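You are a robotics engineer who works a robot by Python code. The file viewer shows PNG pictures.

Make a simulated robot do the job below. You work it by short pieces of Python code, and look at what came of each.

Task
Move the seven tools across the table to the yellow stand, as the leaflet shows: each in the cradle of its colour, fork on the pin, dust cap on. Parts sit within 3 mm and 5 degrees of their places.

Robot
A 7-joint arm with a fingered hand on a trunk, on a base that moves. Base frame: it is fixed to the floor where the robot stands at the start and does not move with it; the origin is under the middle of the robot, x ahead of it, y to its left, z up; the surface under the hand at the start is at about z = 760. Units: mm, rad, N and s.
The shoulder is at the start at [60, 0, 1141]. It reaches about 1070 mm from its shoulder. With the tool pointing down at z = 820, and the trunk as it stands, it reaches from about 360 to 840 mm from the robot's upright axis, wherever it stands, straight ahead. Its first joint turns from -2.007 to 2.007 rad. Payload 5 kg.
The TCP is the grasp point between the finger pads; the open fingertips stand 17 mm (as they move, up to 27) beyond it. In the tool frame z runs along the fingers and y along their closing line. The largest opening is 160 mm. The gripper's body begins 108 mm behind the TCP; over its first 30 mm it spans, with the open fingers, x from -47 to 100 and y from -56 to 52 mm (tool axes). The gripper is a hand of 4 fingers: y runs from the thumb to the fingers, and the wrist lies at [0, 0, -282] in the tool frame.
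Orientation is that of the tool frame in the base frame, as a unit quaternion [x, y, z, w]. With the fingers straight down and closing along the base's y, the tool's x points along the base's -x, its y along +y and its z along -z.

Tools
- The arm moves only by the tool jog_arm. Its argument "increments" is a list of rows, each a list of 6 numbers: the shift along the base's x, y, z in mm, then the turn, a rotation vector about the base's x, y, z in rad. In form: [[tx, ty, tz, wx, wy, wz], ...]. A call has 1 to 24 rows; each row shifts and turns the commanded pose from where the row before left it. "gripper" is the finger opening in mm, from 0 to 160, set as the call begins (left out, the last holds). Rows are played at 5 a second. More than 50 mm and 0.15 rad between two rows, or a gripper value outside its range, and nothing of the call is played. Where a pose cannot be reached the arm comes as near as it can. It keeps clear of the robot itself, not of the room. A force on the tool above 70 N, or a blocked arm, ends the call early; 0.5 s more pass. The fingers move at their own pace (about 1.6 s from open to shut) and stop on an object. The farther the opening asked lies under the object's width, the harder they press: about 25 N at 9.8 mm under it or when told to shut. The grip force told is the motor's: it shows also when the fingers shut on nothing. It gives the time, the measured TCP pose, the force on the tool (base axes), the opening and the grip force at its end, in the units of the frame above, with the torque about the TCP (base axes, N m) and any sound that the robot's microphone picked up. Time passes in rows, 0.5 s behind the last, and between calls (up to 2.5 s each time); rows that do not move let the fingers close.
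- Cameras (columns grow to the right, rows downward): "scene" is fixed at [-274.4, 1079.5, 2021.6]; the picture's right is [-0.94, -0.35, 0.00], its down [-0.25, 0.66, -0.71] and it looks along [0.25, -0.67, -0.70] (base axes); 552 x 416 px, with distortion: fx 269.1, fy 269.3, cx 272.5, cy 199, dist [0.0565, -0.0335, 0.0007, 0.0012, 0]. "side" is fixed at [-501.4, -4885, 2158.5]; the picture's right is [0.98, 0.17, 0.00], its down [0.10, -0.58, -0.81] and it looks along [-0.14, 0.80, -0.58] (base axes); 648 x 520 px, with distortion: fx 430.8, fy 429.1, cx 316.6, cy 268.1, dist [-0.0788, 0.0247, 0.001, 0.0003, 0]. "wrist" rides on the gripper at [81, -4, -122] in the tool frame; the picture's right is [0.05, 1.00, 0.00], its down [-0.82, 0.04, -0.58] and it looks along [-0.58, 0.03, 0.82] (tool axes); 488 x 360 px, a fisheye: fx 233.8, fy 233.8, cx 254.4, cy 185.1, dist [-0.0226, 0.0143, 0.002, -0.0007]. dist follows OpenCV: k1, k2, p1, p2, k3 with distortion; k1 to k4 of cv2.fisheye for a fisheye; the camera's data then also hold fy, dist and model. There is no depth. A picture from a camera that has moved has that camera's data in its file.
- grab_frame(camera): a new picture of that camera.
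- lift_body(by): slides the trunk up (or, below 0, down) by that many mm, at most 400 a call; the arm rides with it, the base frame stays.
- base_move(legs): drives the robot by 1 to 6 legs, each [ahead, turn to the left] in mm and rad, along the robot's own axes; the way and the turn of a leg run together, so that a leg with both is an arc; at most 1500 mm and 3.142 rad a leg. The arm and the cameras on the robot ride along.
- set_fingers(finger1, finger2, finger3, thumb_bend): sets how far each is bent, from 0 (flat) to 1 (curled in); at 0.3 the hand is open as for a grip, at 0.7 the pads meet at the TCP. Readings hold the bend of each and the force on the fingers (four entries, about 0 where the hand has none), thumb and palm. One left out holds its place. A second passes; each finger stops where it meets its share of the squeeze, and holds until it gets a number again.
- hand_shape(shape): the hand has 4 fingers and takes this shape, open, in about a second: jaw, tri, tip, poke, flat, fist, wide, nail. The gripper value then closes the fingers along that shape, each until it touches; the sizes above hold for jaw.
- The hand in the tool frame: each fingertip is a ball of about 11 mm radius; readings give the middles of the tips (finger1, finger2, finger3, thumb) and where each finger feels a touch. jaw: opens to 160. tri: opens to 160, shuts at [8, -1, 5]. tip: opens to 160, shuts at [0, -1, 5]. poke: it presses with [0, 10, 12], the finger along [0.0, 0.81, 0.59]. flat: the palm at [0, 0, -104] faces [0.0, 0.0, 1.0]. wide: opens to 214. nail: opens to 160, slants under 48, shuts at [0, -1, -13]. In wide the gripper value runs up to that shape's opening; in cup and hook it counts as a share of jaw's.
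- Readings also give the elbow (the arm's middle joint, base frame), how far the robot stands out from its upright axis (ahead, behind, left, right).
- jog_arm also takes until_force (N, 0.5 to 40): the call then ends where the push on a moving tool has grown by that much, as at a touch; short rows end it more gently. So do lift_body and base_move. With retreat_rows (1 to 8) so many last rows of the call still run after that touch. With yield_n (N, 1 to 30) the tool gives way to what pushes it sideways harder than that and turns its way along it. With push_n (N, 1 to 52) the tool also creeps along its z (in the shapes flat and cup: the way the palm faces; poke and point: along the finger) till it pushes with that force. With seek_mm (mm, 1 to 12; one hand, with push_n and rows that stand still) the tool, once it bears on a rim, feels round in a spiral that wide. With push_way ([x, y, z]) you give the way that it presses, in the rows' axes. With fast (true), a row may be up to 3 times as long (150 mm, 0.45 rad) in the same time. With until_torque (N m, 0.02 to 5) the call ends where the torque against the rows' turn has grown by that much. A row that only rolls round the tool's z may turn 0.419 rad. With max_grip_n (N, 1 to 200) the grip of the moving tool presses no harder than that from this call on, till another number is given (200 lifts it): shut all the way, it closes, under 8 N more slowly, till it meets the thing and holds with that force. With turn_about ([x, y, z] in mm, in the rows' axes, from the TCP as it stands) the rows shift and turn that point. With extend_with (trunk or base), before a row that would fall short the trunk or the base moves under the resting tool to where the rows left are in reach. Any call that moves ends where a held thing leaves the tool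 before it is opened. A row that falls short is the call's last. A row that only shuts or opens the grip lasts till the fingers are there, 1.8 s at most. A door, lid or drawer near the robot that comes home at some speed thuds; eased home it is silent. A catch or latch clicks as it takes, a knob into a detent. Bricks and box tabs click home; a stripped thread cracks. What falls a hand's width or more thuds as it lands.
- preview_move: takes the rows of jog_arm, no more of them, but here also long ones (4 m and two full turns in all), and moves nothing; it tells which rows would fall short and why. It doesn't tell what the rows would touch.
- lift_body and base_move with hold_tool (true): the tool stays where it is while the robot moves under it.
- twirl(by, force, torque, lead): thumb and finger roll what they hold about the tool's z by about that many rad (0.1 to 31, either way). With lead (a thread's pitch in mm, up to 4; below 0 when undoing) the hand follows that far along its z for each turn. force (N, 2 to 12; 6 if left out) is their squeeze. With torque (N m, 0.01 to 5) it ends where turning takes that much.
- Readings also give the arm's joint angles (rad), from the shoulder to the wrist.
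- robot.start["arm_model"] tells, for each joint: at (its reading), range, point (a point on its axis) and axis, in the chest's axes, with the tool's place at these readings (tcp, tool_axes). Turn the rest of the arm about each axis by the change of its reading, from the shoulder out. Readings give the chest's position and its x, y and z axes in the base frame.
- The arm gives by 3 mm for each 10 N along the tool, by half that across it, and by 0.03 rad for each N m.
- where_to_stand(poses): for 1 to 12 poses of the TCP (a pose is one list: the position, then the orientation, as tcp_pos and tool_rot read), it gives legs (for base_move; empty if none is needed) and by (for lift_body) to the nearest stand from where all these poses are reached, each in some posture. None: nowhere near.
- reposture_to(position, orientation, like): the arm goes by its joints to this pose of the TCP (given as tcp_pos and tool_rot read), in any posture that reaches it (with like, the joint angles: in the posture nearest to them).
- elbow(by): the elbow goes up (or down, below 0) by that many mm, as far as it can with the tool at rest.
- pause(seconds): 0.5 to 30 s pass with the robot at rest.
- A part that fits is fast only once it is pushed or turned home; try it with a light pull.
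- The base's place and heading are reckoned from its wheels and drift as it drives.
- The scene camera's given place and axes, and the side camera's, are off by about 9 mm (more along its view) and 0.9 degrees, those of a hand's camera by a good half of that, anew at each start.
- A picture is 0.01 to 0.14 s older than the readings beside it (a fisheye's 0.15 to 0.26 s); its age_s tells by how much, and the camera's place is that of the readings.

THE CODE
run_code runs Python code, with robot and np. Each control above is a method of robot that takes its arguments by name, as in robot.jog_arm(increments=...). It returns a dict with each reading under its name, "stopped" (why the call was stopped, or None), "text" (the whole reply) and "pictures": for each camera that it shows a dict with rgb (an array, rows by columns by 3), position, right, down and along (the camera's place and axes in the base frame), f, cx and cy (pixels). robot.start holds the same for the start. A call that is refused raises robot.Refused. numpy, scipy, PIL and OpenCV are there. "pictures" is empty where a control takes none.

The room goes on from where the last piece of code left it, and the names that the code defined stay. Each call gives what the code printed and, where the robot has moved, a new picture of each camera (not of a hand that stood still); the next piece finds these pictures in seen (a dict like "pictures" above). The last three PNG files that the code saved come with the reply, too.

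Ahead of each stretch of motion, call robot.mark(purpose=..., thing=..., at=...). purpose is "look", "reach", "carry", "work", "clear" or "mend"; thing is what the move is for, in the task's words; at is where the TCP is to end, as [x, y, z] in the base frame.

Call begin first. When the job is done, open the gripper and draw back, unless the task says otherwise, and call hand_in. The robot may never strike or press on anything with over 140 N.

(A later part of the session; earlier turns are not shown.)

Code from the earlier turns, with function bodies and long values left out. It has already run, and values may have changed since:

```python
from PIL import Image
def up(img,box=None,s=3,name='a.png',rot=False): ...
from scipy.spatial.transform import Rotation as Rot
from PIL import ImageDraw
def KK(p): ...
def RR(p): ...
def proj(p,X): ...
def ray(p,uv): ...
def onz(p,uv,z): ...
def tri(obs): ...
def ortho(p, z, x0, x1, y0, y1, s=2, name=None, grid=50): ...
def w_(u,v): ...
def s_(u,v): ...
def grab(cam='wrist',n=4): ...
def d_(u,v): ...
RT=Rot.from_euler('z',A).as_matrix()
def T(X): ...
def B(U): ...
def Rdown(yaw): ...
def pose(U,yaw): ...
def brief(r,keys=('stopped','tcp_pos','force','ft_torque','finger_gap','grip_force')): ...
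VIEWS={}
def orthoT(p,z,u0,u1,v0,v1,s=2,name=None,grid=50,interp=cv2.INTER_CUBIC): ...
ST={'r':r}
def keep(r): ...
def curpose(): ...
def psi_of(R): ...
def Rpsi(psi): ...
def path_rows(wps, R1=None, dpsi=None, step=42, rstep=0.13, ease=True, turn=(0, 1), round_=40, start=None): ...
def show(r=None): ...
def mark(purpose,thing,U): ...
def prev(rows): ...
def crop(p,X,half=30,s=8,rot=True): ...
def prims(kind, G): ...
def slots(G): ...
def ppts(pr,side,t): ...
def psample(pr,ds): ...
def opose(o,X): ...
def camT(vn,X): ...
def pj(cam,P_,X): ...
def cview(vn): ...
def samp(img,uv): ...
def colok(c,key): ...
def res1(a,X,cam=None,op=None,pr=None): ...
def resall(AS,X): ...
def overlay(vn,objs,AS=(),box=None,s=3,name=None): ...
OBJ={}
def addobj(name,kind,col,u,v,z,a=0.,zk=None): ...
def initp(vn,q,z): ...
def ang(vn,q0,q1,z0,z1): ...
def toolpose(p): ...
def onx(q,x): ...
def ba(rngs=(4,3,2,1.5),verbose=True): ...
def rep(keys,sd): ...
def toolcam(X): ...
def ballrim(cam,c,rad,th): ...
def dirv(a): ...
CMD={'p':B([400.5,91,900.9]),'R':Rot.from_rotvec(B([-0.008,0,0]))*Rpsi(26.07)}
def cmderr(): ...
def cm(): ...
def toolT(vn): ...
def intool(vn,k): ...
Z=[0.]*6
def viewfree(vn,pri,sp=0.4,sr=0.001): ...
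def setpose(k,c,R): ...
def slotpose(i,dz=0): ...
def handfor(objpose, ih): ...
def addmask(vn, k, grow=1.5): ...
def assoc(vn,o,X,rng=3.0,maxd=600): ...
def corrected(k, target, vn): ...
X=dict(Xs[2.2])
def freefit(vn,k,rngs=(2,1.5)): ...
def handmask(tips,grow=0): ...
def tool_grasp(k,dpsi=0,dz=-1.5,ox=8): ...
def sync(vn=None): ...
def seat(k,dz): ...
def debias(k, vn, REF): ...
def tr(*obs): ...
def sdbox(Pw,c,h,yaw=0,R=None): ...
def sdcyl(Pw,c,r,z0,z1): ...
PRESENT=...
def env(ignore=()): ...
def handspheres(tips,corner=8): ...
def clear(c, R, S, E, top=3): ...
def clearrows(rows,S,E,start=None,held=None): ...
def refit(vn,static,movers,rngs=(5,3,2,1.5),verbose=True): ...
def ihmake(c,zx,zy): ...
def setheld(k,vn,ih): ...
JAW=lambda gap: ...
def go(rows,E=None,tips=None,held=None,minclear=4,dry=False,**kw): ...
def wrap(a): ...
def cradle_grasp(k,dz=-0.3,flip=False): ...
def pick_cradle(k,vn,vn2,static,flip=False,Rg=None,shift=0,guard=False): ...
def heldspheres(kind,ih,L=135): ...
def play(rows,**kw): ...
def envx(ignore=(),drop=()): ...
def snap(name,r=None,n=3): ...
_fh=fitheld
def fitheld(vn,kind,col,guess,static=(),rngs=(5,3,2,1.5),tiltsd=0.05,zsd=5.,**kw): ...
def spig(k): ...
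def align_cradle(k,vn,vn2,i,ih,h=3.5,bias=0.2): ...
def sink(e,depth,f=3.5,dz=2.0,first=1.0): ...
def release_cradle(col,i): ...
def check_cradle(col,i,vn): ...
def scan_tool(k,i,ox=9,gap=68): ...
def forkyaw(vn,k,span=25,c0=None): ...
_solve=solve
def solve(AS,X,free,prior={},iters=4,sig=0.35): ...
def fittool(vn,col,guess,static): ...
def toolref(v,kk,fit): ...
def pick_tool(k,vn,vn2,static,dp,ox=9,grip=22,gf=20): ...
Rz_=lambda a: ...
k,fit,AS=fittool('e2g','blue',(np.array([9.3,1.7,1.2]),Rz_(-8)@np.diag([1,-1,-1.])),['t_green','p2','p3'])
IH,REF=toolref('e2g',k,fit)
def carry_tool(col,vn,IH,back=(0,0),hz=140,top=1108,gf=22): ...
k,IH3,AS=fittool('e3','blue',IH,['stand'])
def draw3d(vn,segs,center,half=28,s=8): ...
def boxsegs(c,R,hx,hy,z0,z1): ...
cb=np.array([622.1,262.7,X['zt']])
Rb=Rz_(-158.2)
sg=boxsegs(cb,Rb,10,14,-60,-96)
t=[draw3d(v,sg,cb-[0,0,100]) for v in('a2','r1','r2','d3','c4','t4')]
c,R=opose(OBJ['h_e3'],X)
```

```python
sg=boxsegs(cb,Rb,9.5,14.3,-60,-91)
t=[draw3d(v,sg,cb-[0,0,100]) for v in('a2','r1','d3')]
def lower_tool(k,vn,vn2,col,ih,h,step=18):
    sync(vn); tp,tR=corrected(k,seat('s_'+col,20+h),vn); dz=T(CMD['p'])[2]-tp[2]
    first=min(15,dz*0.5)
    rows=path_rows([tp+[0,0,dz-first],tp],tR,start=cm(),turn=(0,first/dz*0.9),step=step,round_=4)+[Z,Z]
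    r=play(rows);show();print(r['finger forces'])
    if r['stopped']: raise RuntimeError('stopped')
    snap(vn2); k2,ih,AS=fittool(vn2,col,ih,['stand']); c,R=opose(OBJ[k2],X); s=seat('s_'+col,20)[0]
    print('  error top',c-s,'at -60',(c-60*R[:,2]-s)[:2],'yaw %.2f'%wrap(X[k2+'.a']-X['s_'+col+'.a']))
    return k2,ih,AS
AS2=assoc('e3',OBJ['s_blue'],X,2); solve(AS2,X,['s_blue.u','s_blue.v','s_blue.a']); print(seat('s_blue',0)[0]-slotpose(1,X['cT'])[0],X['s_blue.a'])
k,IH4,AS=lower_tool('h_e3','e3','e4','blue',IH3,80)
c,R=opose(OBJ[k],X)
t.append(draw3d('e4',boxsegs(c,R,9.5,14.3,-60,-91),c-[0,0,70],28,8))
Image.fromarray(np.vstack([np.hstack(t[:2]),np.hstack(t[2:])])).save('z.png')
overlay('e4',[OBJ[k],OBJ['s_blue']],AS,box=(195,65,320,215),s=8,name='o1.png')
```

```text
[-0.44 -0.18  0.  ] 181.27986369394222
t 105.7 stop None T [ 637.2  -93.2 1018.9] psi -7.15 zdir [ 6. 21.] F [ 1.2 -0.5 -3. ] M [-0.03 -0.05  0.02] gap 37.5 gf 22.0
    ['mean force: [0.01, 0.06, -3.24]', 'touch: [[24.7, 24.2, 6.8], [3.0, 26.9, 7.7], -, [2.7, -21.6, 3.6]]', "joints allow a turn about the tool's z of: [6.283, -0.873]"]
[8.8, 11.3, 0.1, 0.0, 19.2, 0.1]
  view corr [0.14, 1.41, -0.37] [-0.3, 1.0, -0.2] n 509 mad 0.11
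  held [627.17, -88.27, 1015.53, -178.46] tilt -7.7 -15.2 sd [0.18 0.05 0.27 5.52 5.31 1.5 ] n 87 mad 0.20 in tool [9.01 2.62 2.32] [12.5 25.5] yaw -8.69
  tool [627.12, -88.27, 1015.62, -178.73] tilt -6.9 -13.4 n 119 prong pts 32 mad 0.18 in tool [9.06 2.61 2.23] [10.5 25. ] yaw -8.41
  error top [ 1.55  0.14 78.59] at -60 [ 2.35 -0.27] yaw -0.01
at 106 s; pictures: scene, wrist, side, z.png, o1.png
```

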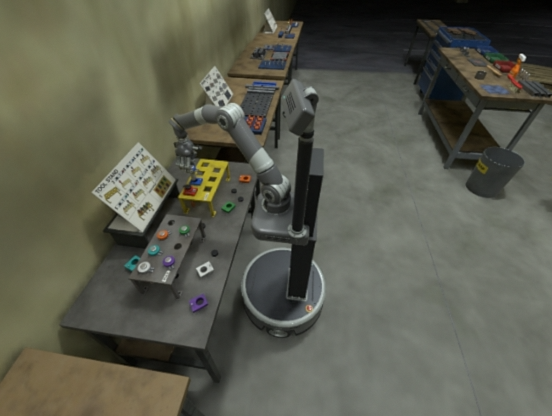

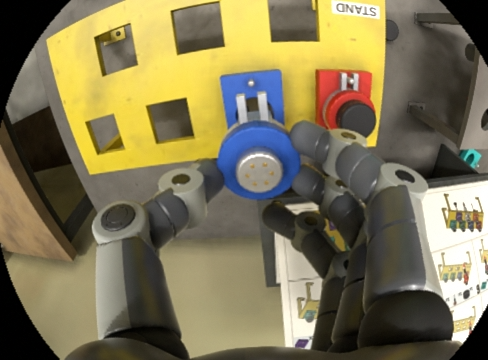

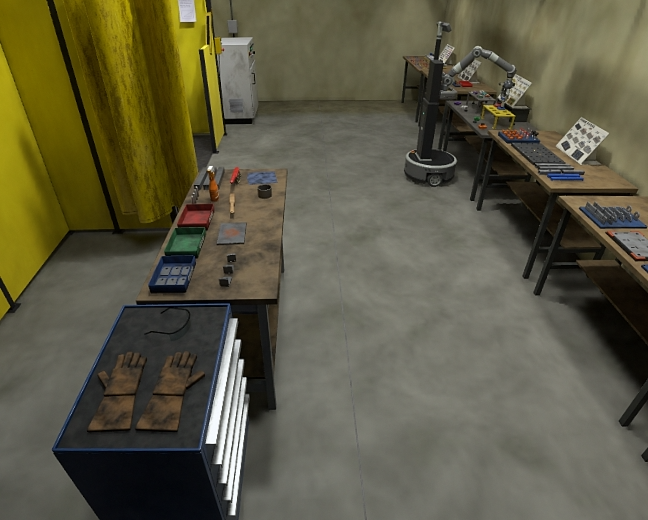

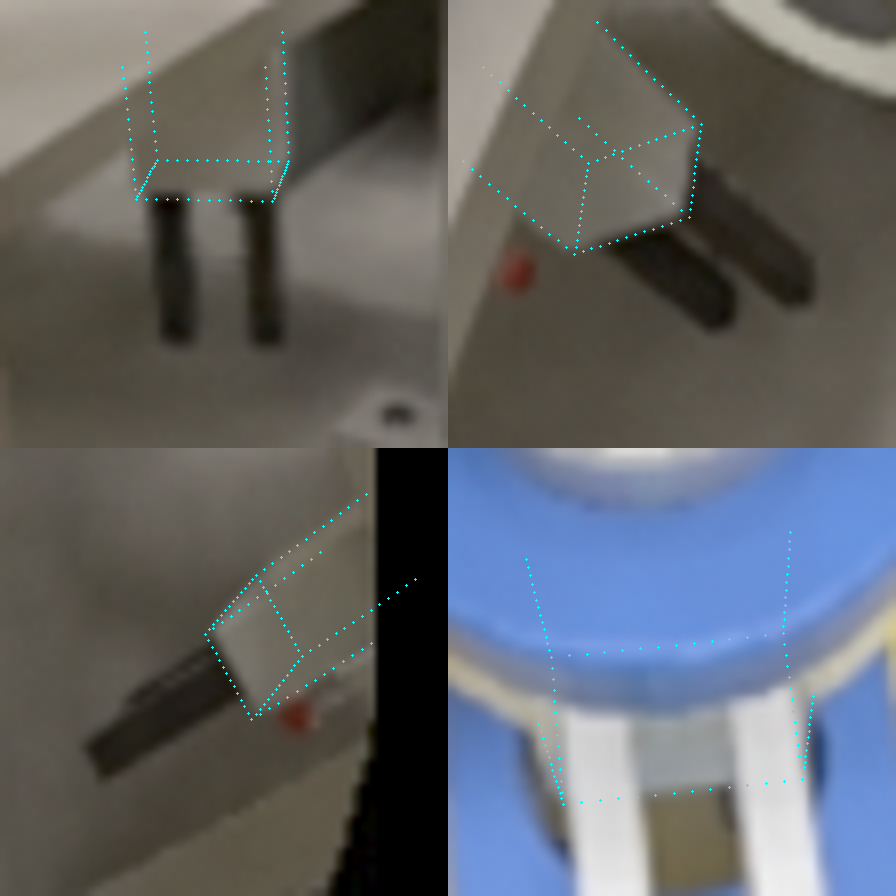

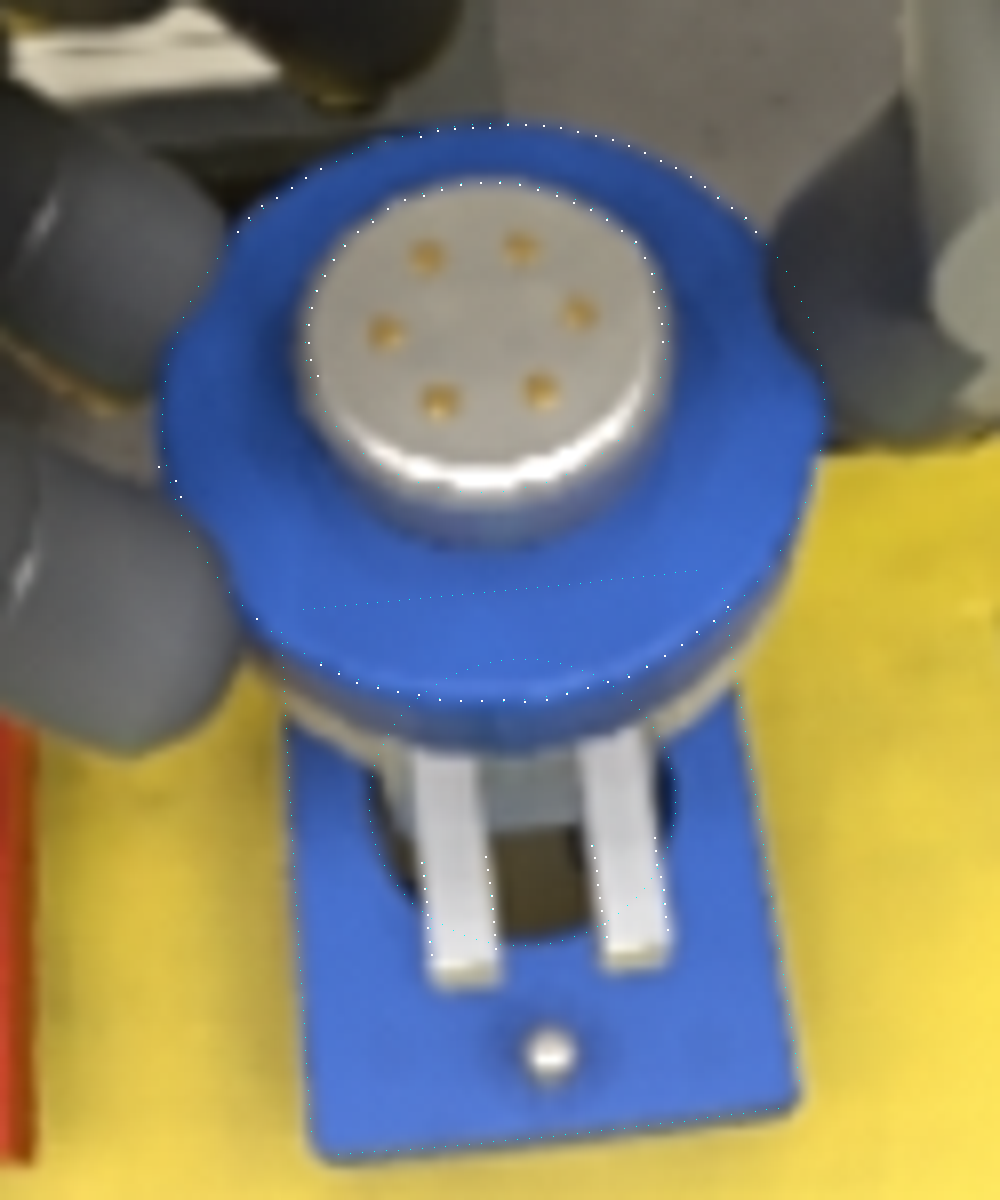

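```python
def insert_tool(k,col,f=5.5,first=3.):
    c,R=opose(OBJ[k],X); s=seat('s_'+col,0)[0]; H=c[2]-s[2]
    off=lambda d:-(c-(d/R[2,2])*R[:,2]-s)[:2]      # shift that centres the axis point at depth d
    zs=[H-first]
    while zs[-1]>27: zs.append(zs[-1]-5)
    while zs[-1]>18.6: zs.append(max(zs[-1]-2.5,18.5))
    dy=np.radians(wrap(X['s_'+col+'.a']-X[k+'.a'])); rows=[]; po=np.zeros(2); pz=H
    for j,z in enumerate(zs):
        o=off(max(z-3,18)); rows.append(list(map(float,np.r_[B([*(o-po),z-pz]),0,0,dy/4 if j<4 else 0]))); po=o;pz=z
    r=play(rows,until_force=f); show(); print(r['finger forces']); return r
def check_tool(vn,col,ih):
    snap(vn); k,ih,AS=fittool(vn,col,ih,['stand']); c,R=opose(OBJ[k],X)
    e=c-seat('s_'+col,20)[0]; print('  error',e,'yaw %.2f'%wrap(X[k+'.a']-X['s_'+col+'.a']))
    up(VIEWS[vn]['rgb'],(195,80,320,215),8,'z.png',True); return k,ih,e
r=insert_tool(k,'blue')
k,IH5,e=check_tool('e5','blue',IH4)
```

```text
t 109.8 stop None T [635.4 -93.9 940.5] psi -7.15 zdir [ 8. 21.] F [ 1.7  0.8 -2.6] M [ 0.04 -0.06  0.  ] gap 37.5 gf 21.5
    ['touch: [[24.6, 23.9, 6.4], [2.6, 26.8, 6.7], -, [2.2, -22.2, 4.3]]', "joints allow a turn about the tool's z of: [6.283, -1.222]"]
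[8.7, 11.8, 0.0, 0.1, 19.2, 0.0]
  view corr [-0.9, 0.4, 0.76] [-2.0, 1.3, -0.4] n 744 mad 0.15
  held [625.05, -89.1, 936.59, -178.65] tilt 2.2 -24.1 sd [0.14 0.05 0.22 5.45 5.   1.5 ] n 103 mad 0.27 in tool [9.13 2.66 2.27] [18.9 14.5] yaw -8.49
  tool [624.9, -89.1, 936.85, -178.54] tilt 2.7 -19.2 n 135 prong pts 32 mad 0.26 in tool [9.28 2.65 2.01] [14.  14.6] yaw -8.60
  error [-0.67 -0.69 -0.17] yaw 0.18
at 110 s; pictures: scene, wrist, side, z.png
```

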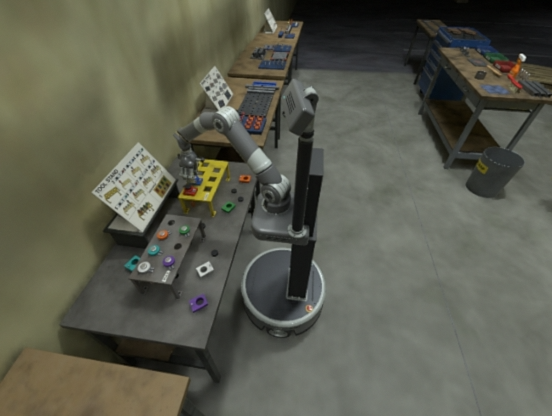

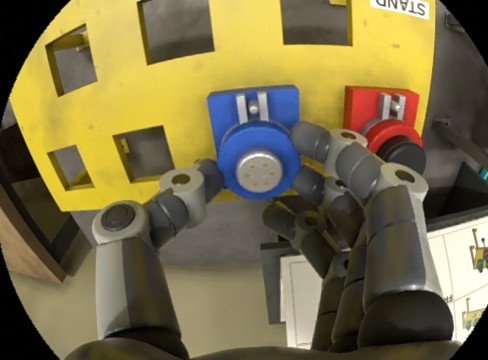

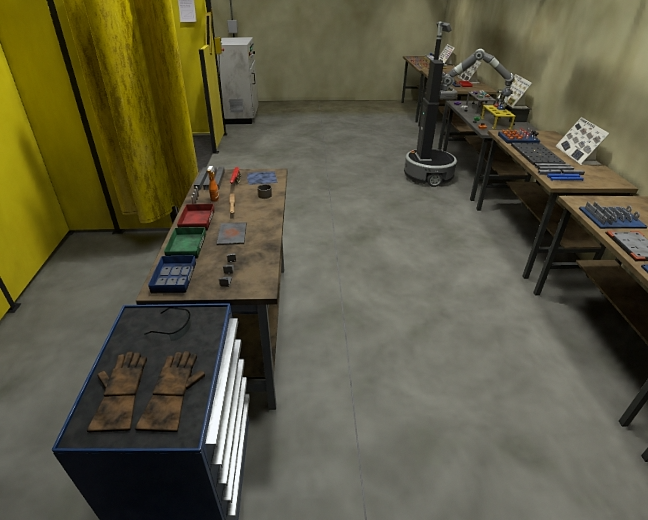

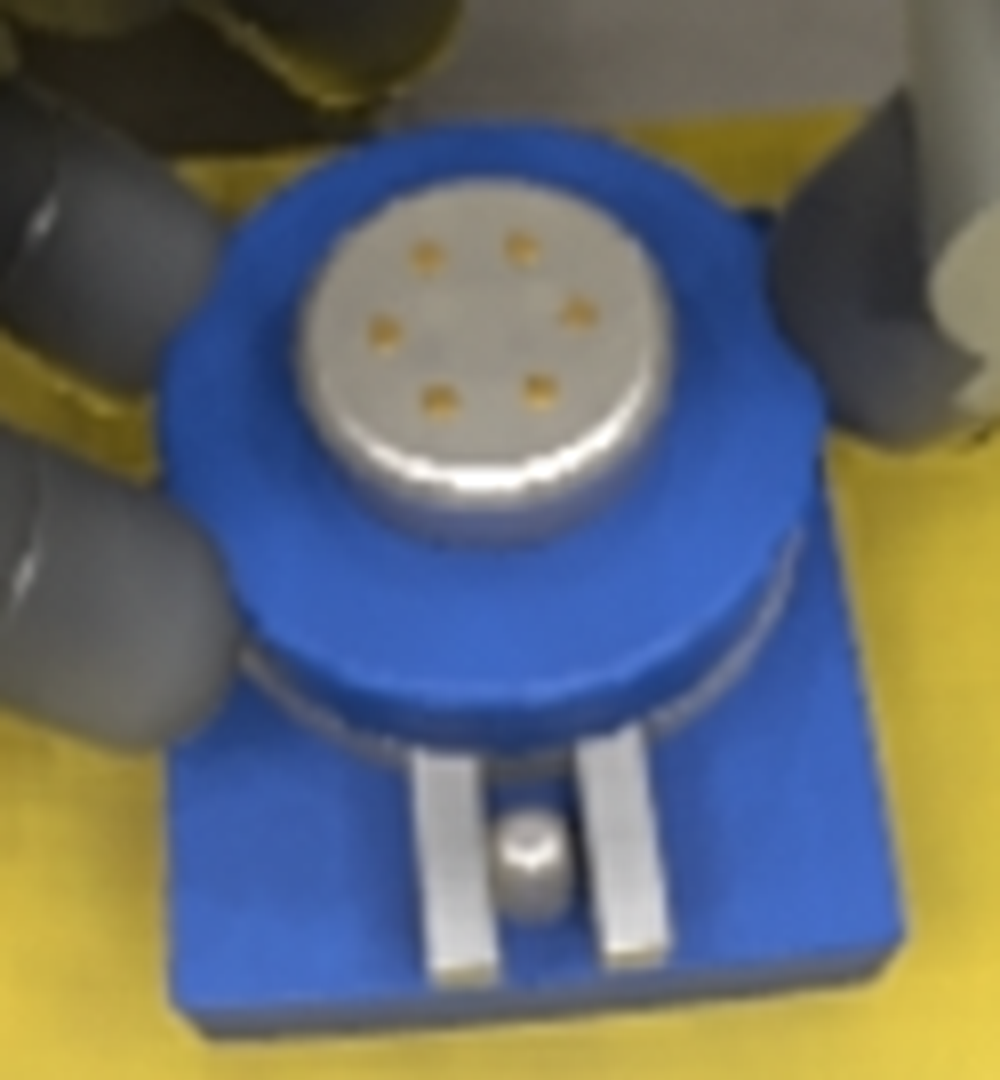

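```python
def release_tool(col,k,gap=62):
    sync(); mark('clear',col+' tool',T(CMD['p'])+[0,0,50])
    r=play([Z],gripper=gap); show(); print(r.get('touch'))
    o=addobj('st_'+col,'tool',col,X[k+'.u'],X[k+'.v'],X['zt'],X[k+'.a'],'zt'); PRESENT.add('st_'+col)
release_tool('blue',k)
SJ=handspheres(JAW(52))
for kk in('p5','p0','p4','p6','p2','p3'):
    E=env([kk]); c=opose(OBJ[kk],X)[0]+[0,0,4]; out=[]
    for psi in range(-180,180,15):
        out.append((psi,min(clear(c+[0,0,dz],Rpsi(psi),SJ,E,1)[0] for dz in range(0,170,10))[0]))
    print(kk,out)
```

```text
t 111.3 stop None T [635.4 -94.  940.4] psi -7.15 zdir [ 6. 21.] F [-0.1 -0.1 -0.7] M [ 0.   -0.03 -0.01] gap 61.1 gf 0.0
    ['mean force: [0.48, 0.14, -0.88]', "joints allow a turn about the tool's z of: [6.283, -1.222]"]
None
p5 [(-180, 16.8), (-165, 17.3), (-150, 23.7), (-135, 24.8), (-120, 20.6), (-105, 16.4), (-90, 14.9), (-75, 9.3), (-60, 6.9), (-45, 7.8), (-30, 13.5), (-15, 11.2), (0, 7.5), (15, 7.1), (30, 10.0), (45, 19.2), (60, 27.1), (75, 34.3), (90, 40.9), (105, 31.0), (120, 23.0), (135, 17.5), (150, 14.9), (165, 15.1)]
p0 [(-180, -9.8), (-165, -9.8), (-150, -7.2), (-135, 5.0), (-120, 6.3), (-105, 7.3), (-90, 12.8), (-75, 7.6), (-60, 6.2), (-45, 1.9), (-30, 4.5), (-15, 10.9), (0, 9.8), (15, 6.8), (30, 1.1), (45, 9.0), (60, 15.1), (75, 8.3), (90, 5.8), (105, 7.8), (120, 14.3), (135, 0.7), (150, -9.8), (165, -9.8)]
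p4 [(-180, -5.5), (-165, -5.5), (-150, -5.5), (-135, -13.2), (-120, -15.3), (-105, -15.0), (-90, -10.2), (-75, -15.0), (-60, -15.4), (-45, -13.7), (-30, -6.1), (-15, 5.1), (0, 15.5), (15, 5.1), (30, -2.9), (45, -6.9), (60, -8.0), (75, -14.9), (90, -15.4), (105, -15.2), (120, -8.7), (135, -7.0), (150, -5.5), (165, -5.5)]
p6 [(-180, -5.1), (-165, -2.3), (-150, 6.0), (-135, -9.9), (-120, -12.1), (-105, -12.1), (-90, -12.1), (-75, -8.9), (-60, 2.8), (-45, -5.5), (-30, -5.5), (-15, -5.5), (0, -5.5), (15, -5.5), (30, -5.5), (45, -5.5), (60, -5.2), (75, -4.2), (90, 1.3), (105, -3.9), (120, -5.3), (135, -2.1), (150, 4.5), (165, -2.5)]
p2 [(-180, -18.0), (-165, -15.9), (-150, -9.5), (-135, -9.8), (-120, -9.8), (-105, -9.8), (-90, -9.8), (-75, -9.8), (-60, -9.9), (-45, -13.8), (-30, -17.4), (-15, -16.5), (0, -11.0), (15, -16.1), (30, -17.5), (45, -14.4), (60, -7.9), (75, -7.0), (90, -5.5), (105, -5.5), (120, -5.5), (135, -7.5), (150, -8.6), (165, -15.5)]
p3 [(-180, -15.6), (-165, -18.3), (-150, -20.2), (-135, -11.8), (-120, -10.1), (-105, -10.0), (-90, -9.3), (-75, -8.9), (-60, -10.3), (-45, -11.5), (-30, -13.2), (-15, -16.9), (0, -23.1), (15, -9.6), (30, -11.5), (45, -11.2), (60, -10.3), (75, -10.3), (90, -10.7), (105, -8.7), (120, -10.5), (135, -17.2), (150, -20.0), (165, -12.9)]
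at 111 s; pictures: scene, wrist, side
```

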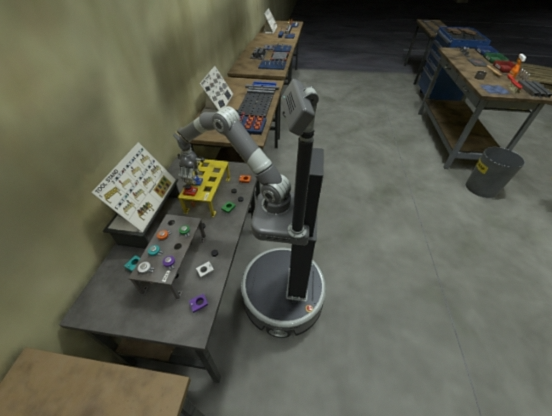

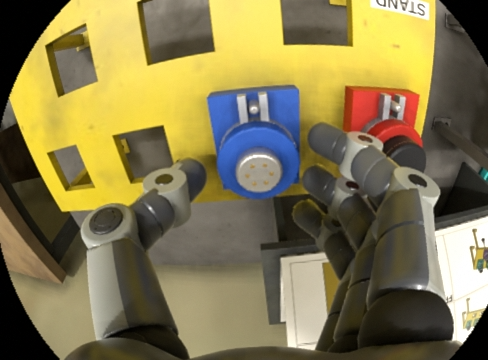

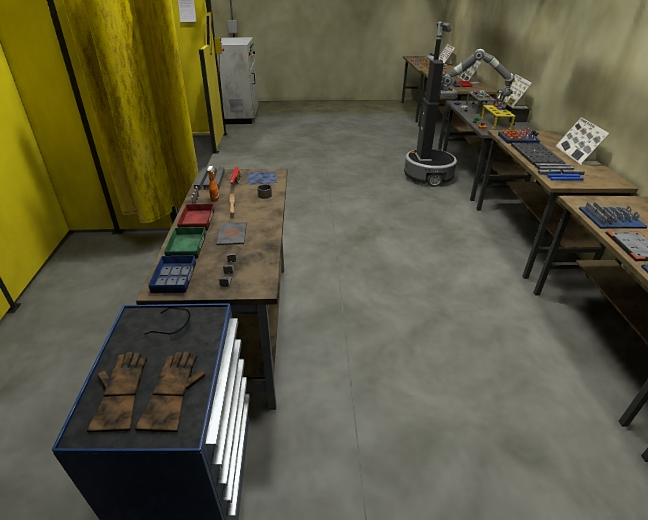

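```python
def locate_tool(col,vn):
    k='st_'+col; snap(vn); refit(vn,['stand'],[],verbose=False); o=OBJ[k]
    for rg in(3,2,1.5):
        AS=assoc(vn,o,X,rg); sd,r=solve(AS,X,[k+'.u',k+'.v',k+'.a'],{},2)
    print('  seated tool',opose(o,X)[0]-seat('s_'+col,20)[0],'yaw %.2f'%wrap(X[k+'.a']-X['s_'+col+'.a']),'mad %.2f'%(np.median(np.abs(r))*1.48))
print(X['zt'],seat('s_blue',0)[0])
locate_tool('blue','e6')
def Rtilt(psi,tx=0.,ty=0.): return Rpsi(psi)*Rot.from_rotvec([tx,ty,0])
def cap_grasp(k,Rg,z=779.5,oy=-1.0):
    c=opose(OBJ[k],X)[0]; Rm=RT.T@Rg.as_matrix()
    # the pinch point (0,oy,5) of the tool goes over the cap's axis
    g=np.array([c[0],c[1],z-5])-Rm@np.array([0,oy,5.]); return g
sync('e6'); g0=T(CMD['p'])
Rg=Rtilt(0,-0.02); g=cap_grasp('p4',Rg)
mark('reach','dust cap',g)
rows=path_rows([[g0[0],g0[1],985],[g[0]-18,g[1],985],[g[0]-8,g[1],860],g+[0,0,24]],Rg,start=cm(),turn=(0.15,0.6),round_=[25,50,20])+[Z]
r=go(rows,envx(['p4','st_blue','s_blue']),JAW(62),gripper=54)
snap('f1'); AS=refit('f1',['c_green','p5','c_orange'][:2],['p4'])
overlay('f1',[OBJ[k] for k in ['c_green','p5','p4','c_orange']],AS,name='o1.png');print(r['fingertips'])
```

```text
937.0074222214236 [625.57 -88.41 917.02]
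  seated tool [-1.01 -0.99 -0.02] yaw -0.66 mad 0.56
plan 14 rows; every row is in reach ; clear (19.2, 'st_red', 'f1', 0)
t 114.4 stop None T [ 415.3 -186.4  801.3] psi -0.36 zdir [-6. 19.] F [-0.6 -0.5  0.4] M [-0.02  0.    0.01] gap 53.6 gf 0.0
    ["joints allow a turn about the tool's z of: [6.283, -1.222]"]
   meas-cmd [ 0.4   0.1  -2.22] [-1.3  6.2 -6.3]
  view corr [0.19, 0.76, 0.01] [0.2, -0.7, -2.1] n 326 mad 0.15
   p4 [414.42, -187.43, 0.0] moved [-0.45  0.01] n 78 in tool [ 0.7  -1.66 26.  ]
[[30.4, 37.4, 5.6], [-0.4, 36.7, 5.7], [-29.8, 36.9, 5.3], [-0.4, -40.0, 3.9]]
at 114 s; pictures: scene, wrist, side, o1.png
```

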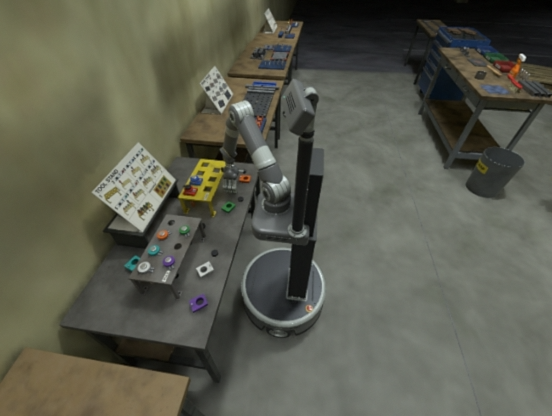

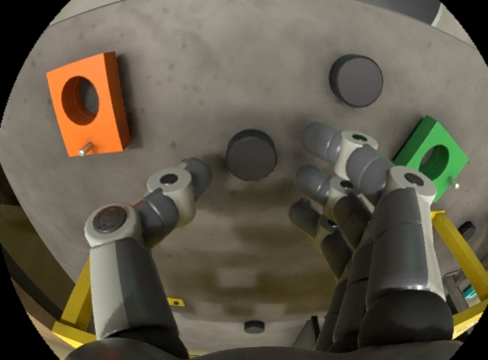

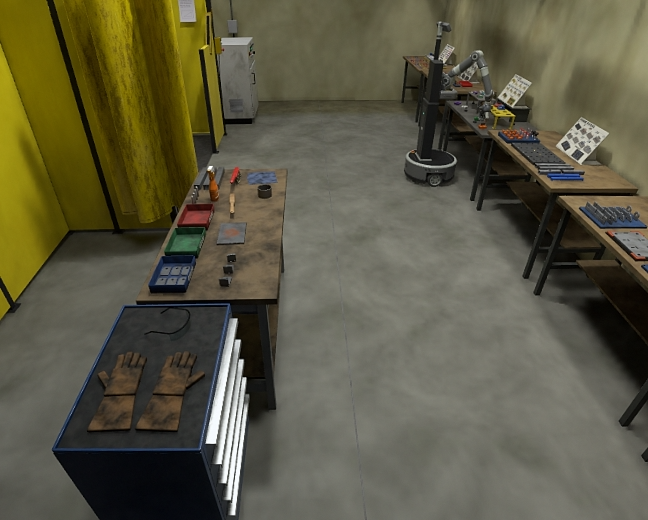

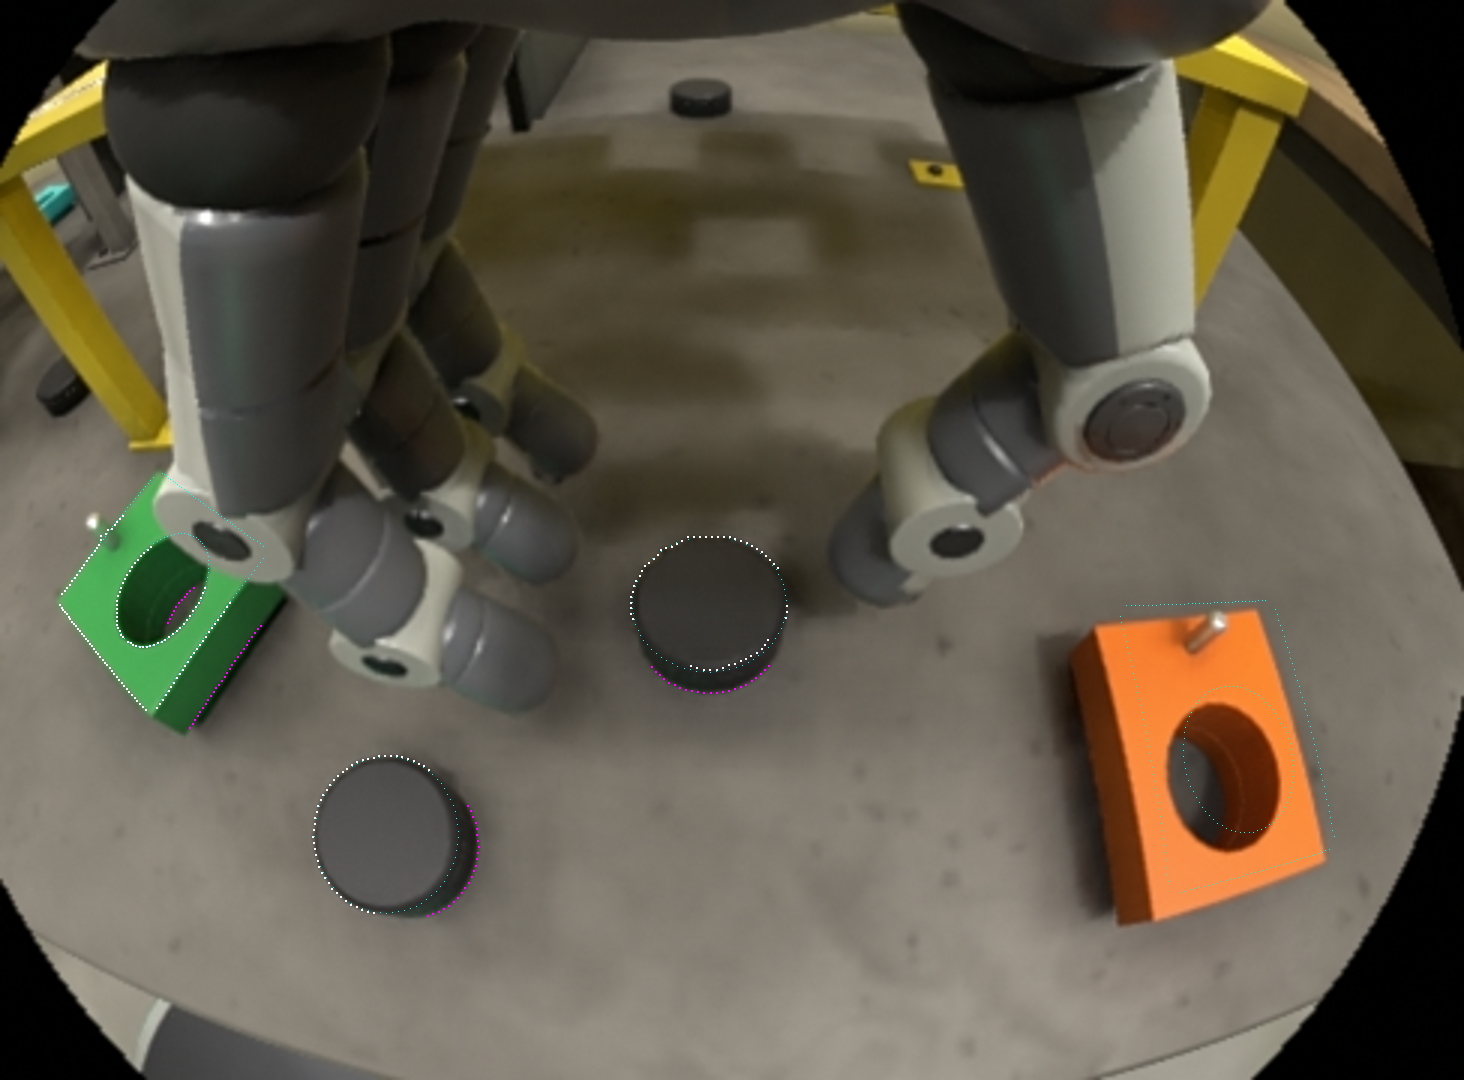

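```python
u=T(onz(cview('f1'),w_(1223,777),X['zc'])); X['c_orange.u'],X['c_orange.v']=u[:2]
for rg in(5,3,2): solve(assoc('f1',OBJ['c_orange'],X,rg),X,['c_orange.u','c_orange.v','c_orange.a'])
print([X['c_orange.'+s] for s in 'uva'])
def touch_down(k,vn,Rg,oy=-1.0):
    sync(vn); g=cap_grasp(k,Rg,oy=oy); z0=T(CMD['p'])[2]
    rows=path_rows([g+[0,0,z0-g[2]-8]],Rg,start=cm(),step=5,ease=False)
    n=int(np.ceil((z0-8-(g[2]+3))/5)); rows+=[[0,0,-float((z0-8-g[2]-3)/n),0,0,0]]*n+[[0,0,-1.5,0,0,0]]*5
    r=play(rows,until_force=2.5); show(); print(r['finger forces'],r.get('touch')); return r
r=touch_down('p4','f1',Rg)
snap('f2'); AS=refit('f2',['c_green','p5','c_orange'],['p4'])
```

```text
[np.float64(360.116476814639), np.float64(-311.6663933269251), np.float64(2.5096275600488855)]
t 117.3 stop stopped in row 10: the force on the tool changed by as much as was asked; the commanded pose now lies on the row's line, as far along as the tool got T [ 414.1 -186.9  779.4] psi 0.09 zdir [ 4. 20.] F [0.2 0.2 0.3] M [-0.03 -0.01 -0.02] gap 54.0 gf 0.1
    ['touch: [-, -, -, [4.8, -44.5, 18.9]]', "joints allow a turn about the tool's z of: [6.283, -1.222]", "stopped in row 10: the force on the tool changed by as much as was asked; the commanded pose now lies on the row's line, as far along as the tool got"]
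[0.0, 0.0, 0.0, 0.0, 0.7, 0.0] [None, None, None, [4.8, -44.5, 18.9]]
  view corr [-1.69, 0.31, -1.64] [-3.2, -1.6, -2.5] n 590 mad 0.16
   p4 [414.53, -187.45, 0.0] moved [ 0.11 -0.02] n 72 in tool [-0.45 -1.37  3.42]
at 117 s; pictures: scene, wrist, side
```

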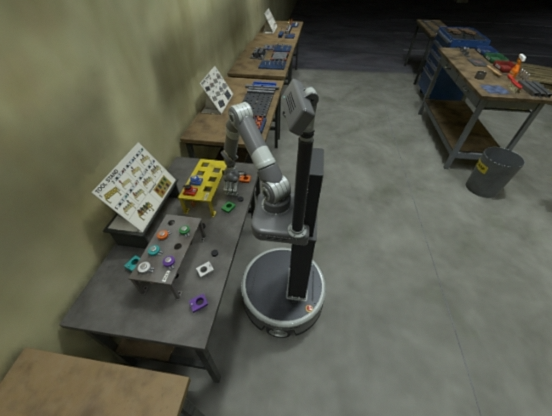

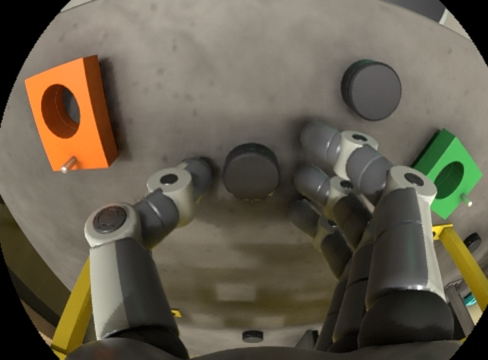

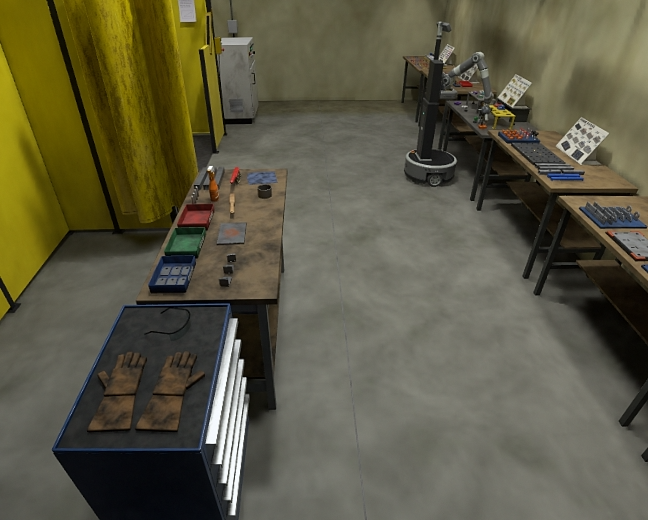

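```python
r=play([Z],gripper=24,max_grip_n=9);show();print(r['fingertips'],r['finger forces'])
snap('f3'); k,IH,AS=fitheld('f3','cap','black',(np.array([-0.5,0,3.4]),np.diag([1,-1,-1.])),['c_green','p5','c_orange'],tiltsd=0.05,zsd=2)
overlay('f3',[OBJ[k]],AS,box=(175,110,345,230),s=8,name='o1.png')
```

```text
t 118.6 stop None T [ 414.1 -187.1  779.4] psi 0.09 zdir [ 4. 22.] F [-0.1 -0.1  0.7] M [ 0.01 -0.01  0.  ] gap 31.8 gf 8.8
    ['mean force: [0.17, -0.05, 0.42]', 'touch: [-, [0.6, 20.7, 5.9], -, [-0.7, -15.9, 4.8]]', "joints allow a turn about the tool's z of: [6.283, -1.222]"]
[[30.5, 21.8, 5.1], [0.2, 28.4, 6.7], [-30.0, 22.1, 5.0], [0.0, -26.6, 2.9]] [0.1, 5.2, 0.1, 0.0, 5.5, 0.1]
  view corr [-1.78, 0.36, -1.66] [-2.7, -1.7, -2.5] n 538 mad 0.15
  held [415.64, -184.51, 774.07, -179.94] tilt 27.7 77.1 sd [ 0.3   0.14  0.56 15.48  9.62] n 72 mad 0.36 in tool [-1.58  1.58  4.5 ] [-82.9  -9.3] yaw 0.02
at 119 s; pictures: scene, wrist, side, o1.png
```

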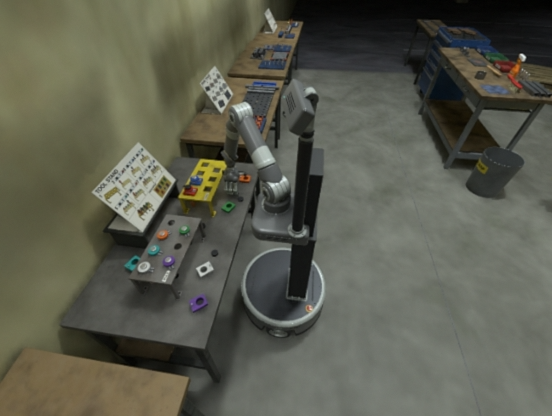

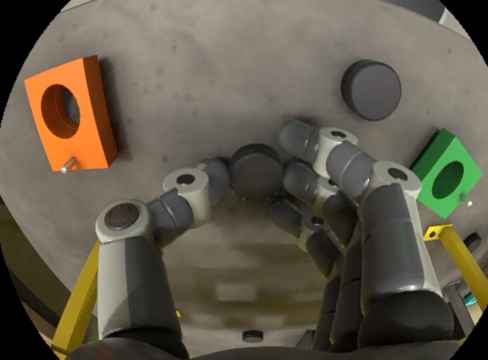

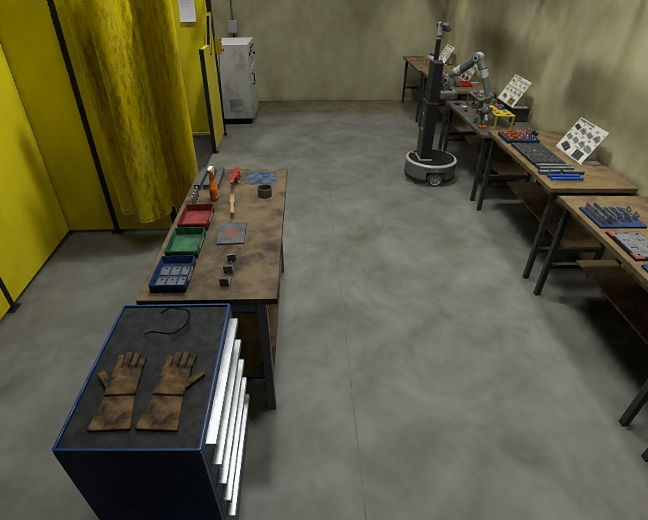

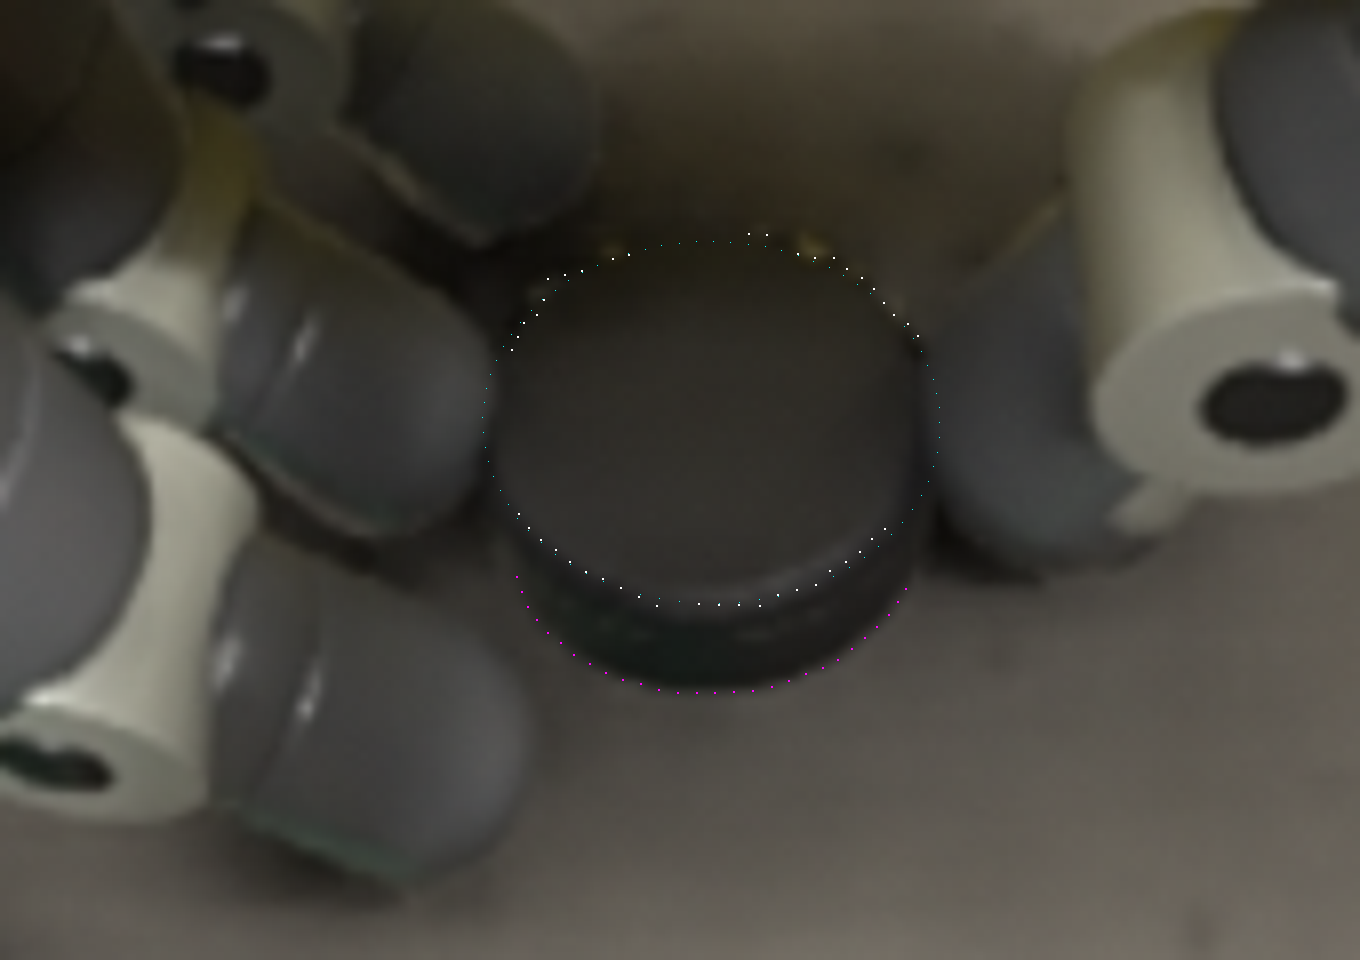

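```python
k,IH,AS=fitheld('f3','cap','black',(np.array([-0.5,1.5,3.4]),toolT('f3')[1].T@Rz_(180)),['c_green','p5','c_orange'],tiltsd=0.002,zsd=0.2,rngs=(2,1.5))
sync('f3'); mark('carry','dust cap',[625,-88,953])
r=play([[0,0,z,0,0,0] for z in(4.,8.,10.,6.)]+[Z,Z]);show();print(r['fingertips'],r['finger forces'])
snap('f4'); k,IH2,AS=fitheld('f4','cap','black',IH,['c_green','p5','c_orange'],tiltsd=0.05,zsd=2,rngs=(3,2,1.5))
a=np.array(Image.fromarray(VIEWS['f3']['rgb']).crop((205,130,305,215)).resize((700,595),Image.BICUBIC).rotate(180)).astype(float)
b=np.array(Image.fromarray(VIEWS['f4']['rgb']).crop((205,130,305,215)).resize((700,595),Image.BICUBIC).rotate(180)).astype(float)
Image.fromarray(np.clip(np.hstack([a,b])*1.8,0,255).astype(np.uint8)).save('z.png')
```

```text
view corr [-1.78, 0.36, -1.66] [-2.7, -1.7, -2.5] n 538 mad 0.15
  held [414.75, -183.95, 775.16, 180.0] tilt -0.2 0.5 sd [0.13 0.12 0.19 2.   1.97] n 65 mad 0.60 in tool [-0.7   2.17  3.41] [-6.5 18.7] yaw 0.06
t 120.0 stop None T [ 414.7 -187.7  806.9] psi 0.09 zdir [ 4. 20.] F [ 0.5 -0.2  1.4] M [ 0.01 -0.    0.01] gap 30.6 gf 9.2
    ['mean force: [-0.32, 0.06, -0.08]', 'touch: [-, [-0.2, 21.2, 7.1], -, [-0.3, -16.0, 3.6]]', "joints allow a turn about the tool's z of: [6.283, -1.047]"]
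[[30.5, 21.8, 5.1], [0.2, 28.4, 6.7], [-29.4, 21.0, 5.3], [0.4, -26.4, 2.6]] [0.0, 5.0, 0.0, 0.1, 4.9, 0.0]
  view corr [-1.19, 0.49, -0.92] [-2.1, -1.7, -0.7] n 544 mad 0.14
  held [413.29, -183.56, 803.7, -179.98] tilt -73.4 20.1 sd [ 0.25  0.15  0.43 15.89 10.63] n 72 mad 0.32 in tool [-0.42  2.82  2.7 ] [-27.1  91.1] yaw 0.12
at 120 s; pictures: scene, wrist, side, z.png
```

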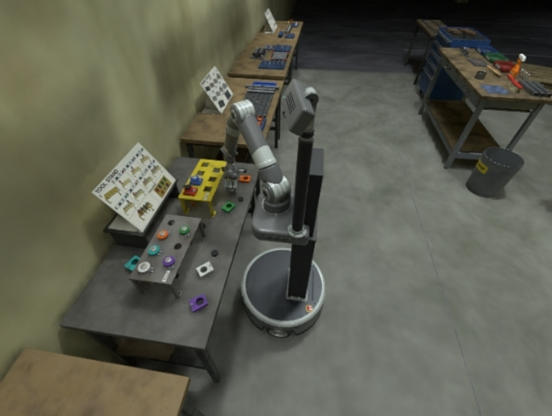

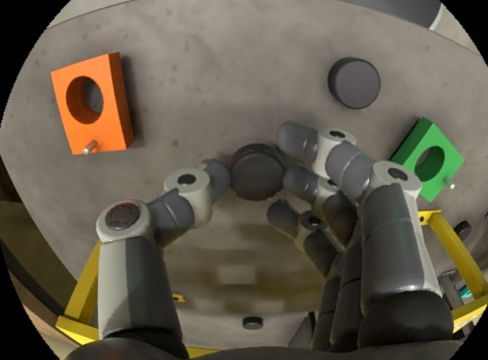

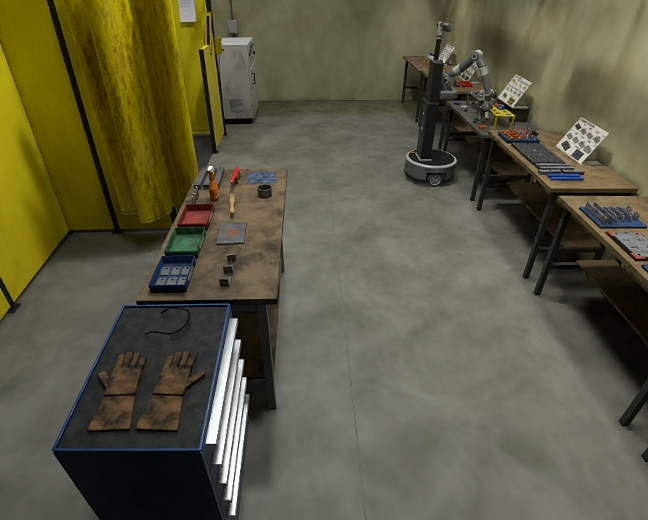

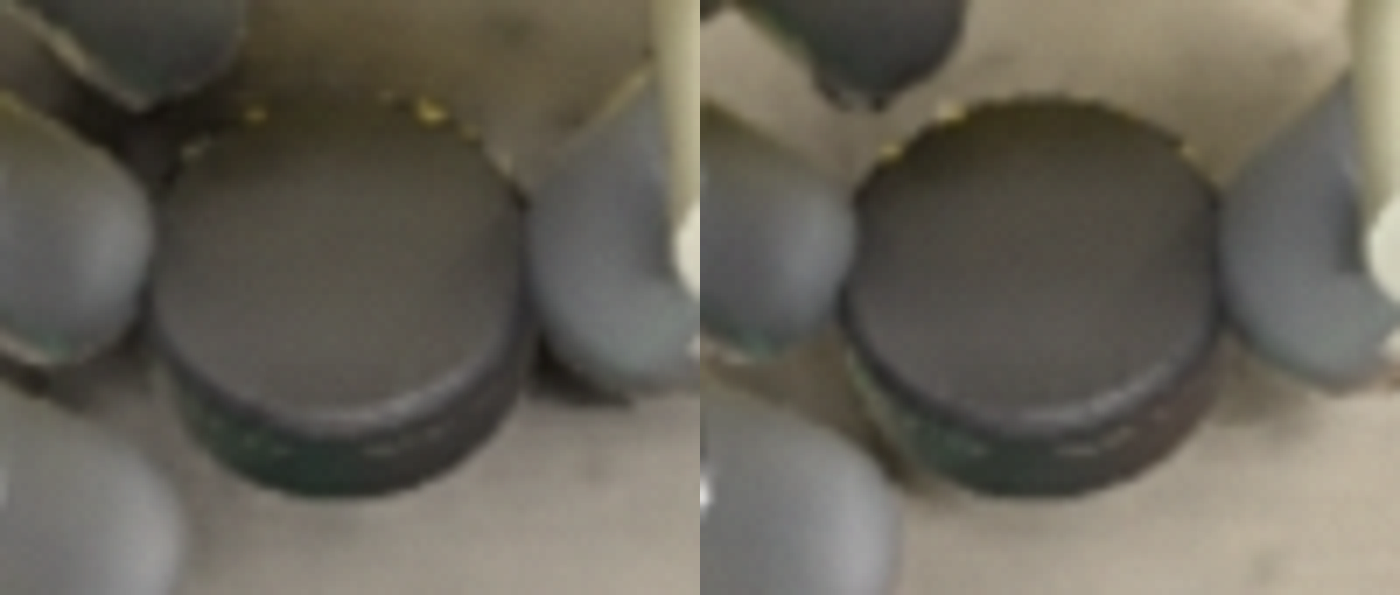

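```python
def caphand(col,ih,psi,h):
    # hand pose that holds the cap level, its top h above the collar's top
    Rb=Rpsi(psi); Rm=RT.T@Rb.as_matrix(); z=Rm@ih[1][:,2]
    ax=np.cross(z,[0,0,1.]); Rm=Rot.from_rotvec(ax/np.linalg.norm(ax)*np.arcsin(np.linalg.norm(ax))).as_matrix()@Rm
    return seat('st_'+col,h)[0]-Rm@ih[0],Rot.from_matrix(RT@Rm)
# free fit of the seated blue tool, from the picture after its release
def tool_free(col,vn):
    k='st_'+col; o=OBJ[k]; o.pop('z',None); X.setdefault(k+'.z',X['zt'])
    for rg in(3,2,1.5):
        AS=assoc(vn,o,X,rg); sd,r=solve(AS,X,[k+'.u',k+'.v',k+'.a',k+'.z'],{k+'.z':(X['zt'],1.0)},2)
    print('  seated tool',opose(o,X)[0]-seat('s_'+col,20)[0],'yaw %.2f'%wrap(X[k+'.a']-X['s_'+col+'.a']),'mad %.2f'%(np.median(np.abs(r))*1.48)); return AS
AS=tool_free('blue','e6'); overlay('e6',[OBJ['st_blue']],AS,box=(195,80,320,215),s=8,name='o2.png')
IH=ihmake([-0.45,2.7,2.9],-0.02,0.082)
sync('f4'); g=T(CMD['p']); hp,hR=caphand('blue',IH,0,32); print(hp)
rows=path_rows([[g[0]-10,g[1],880],[g[0]-10,g[1],995],[hp[0],hp[1],995],hp],hR,start=cm(),turn=(0.4,0.9),round_=[20,45,22])+[Z,Z]
r=go(rows,envx(['p4']),held=heldspheres('cap',IH));print(r['fingertips'],r['finger forces'])
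PRESENT.discard('p4')
snap('f5'); k,IH5,AS=fitheld('f5','cap','black',IH,['stand'],tiltsd=0.03,zsd=1,rngs=(3,2,1.5))
c,R=opose(OBJ[k],X);print('bottom',c-14*R[:,2],'knob',seat('st_blue',0)[0])
overlay('f5',[OBJ[k],OBJ['st_blue']],AS,box=(195,90,315,220),s=8,name='o1.png')
```

```text
seated tool [-0.01 -1.01 -1.48] yaw -0.68 mad 0.29
[625.05 -92.35 970.21]
plan 14 rows; every row is in reach ; clear (9.0, 'st_blue', 'held', 11)
t 123.1 stop None T [628.5 -95.9 969.2] psi -0.05 zdir [15. 91.] F [ 0.7 -0.5  0.1] M [ 0.02  0.01 -0.01] gap 30.3 gf 9.0
    ['mean force: [0.43, -0.14, -0.55]', 'touch: [-, [-0.6, 19.6, 5.7], -, [-1.0, -17.6, 5.7]]', "joints allow a turn about the tool's z of: [6.283, -1.047]"]
   meas-cmd [ 3.44 -3.58 -1.01] [9.2 4.8 0.1]
[[29.8, 20.5, 5.0], [-0.1, 28.4, 5.8], [-29.4, 21.0, 5.3], [0.1, -27.0, 4.0]] [0.0, 5.1, 0.1, 0.0, 5.0, 0.0]
  view corr [0.42, -0.52, -0.59] [-3.9, 4.7, 0.9] n 687 mad 0.16
  held [626.43, -91.18, 967.43, -179.98] tilt 12.0 35.9 sd [ 0.25  0.13  0.44 15.22  9.48] n 69 mad 0.41 in tool [-0.55  2.16  2.81] [-46.5  76.1] yaw 0.22
bottom [625.93 -91.01 953.44] knob [625.56 -89.42 935.55]
at 123 s; pictures: scene, wrist, side, o2.png, o1.png
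```

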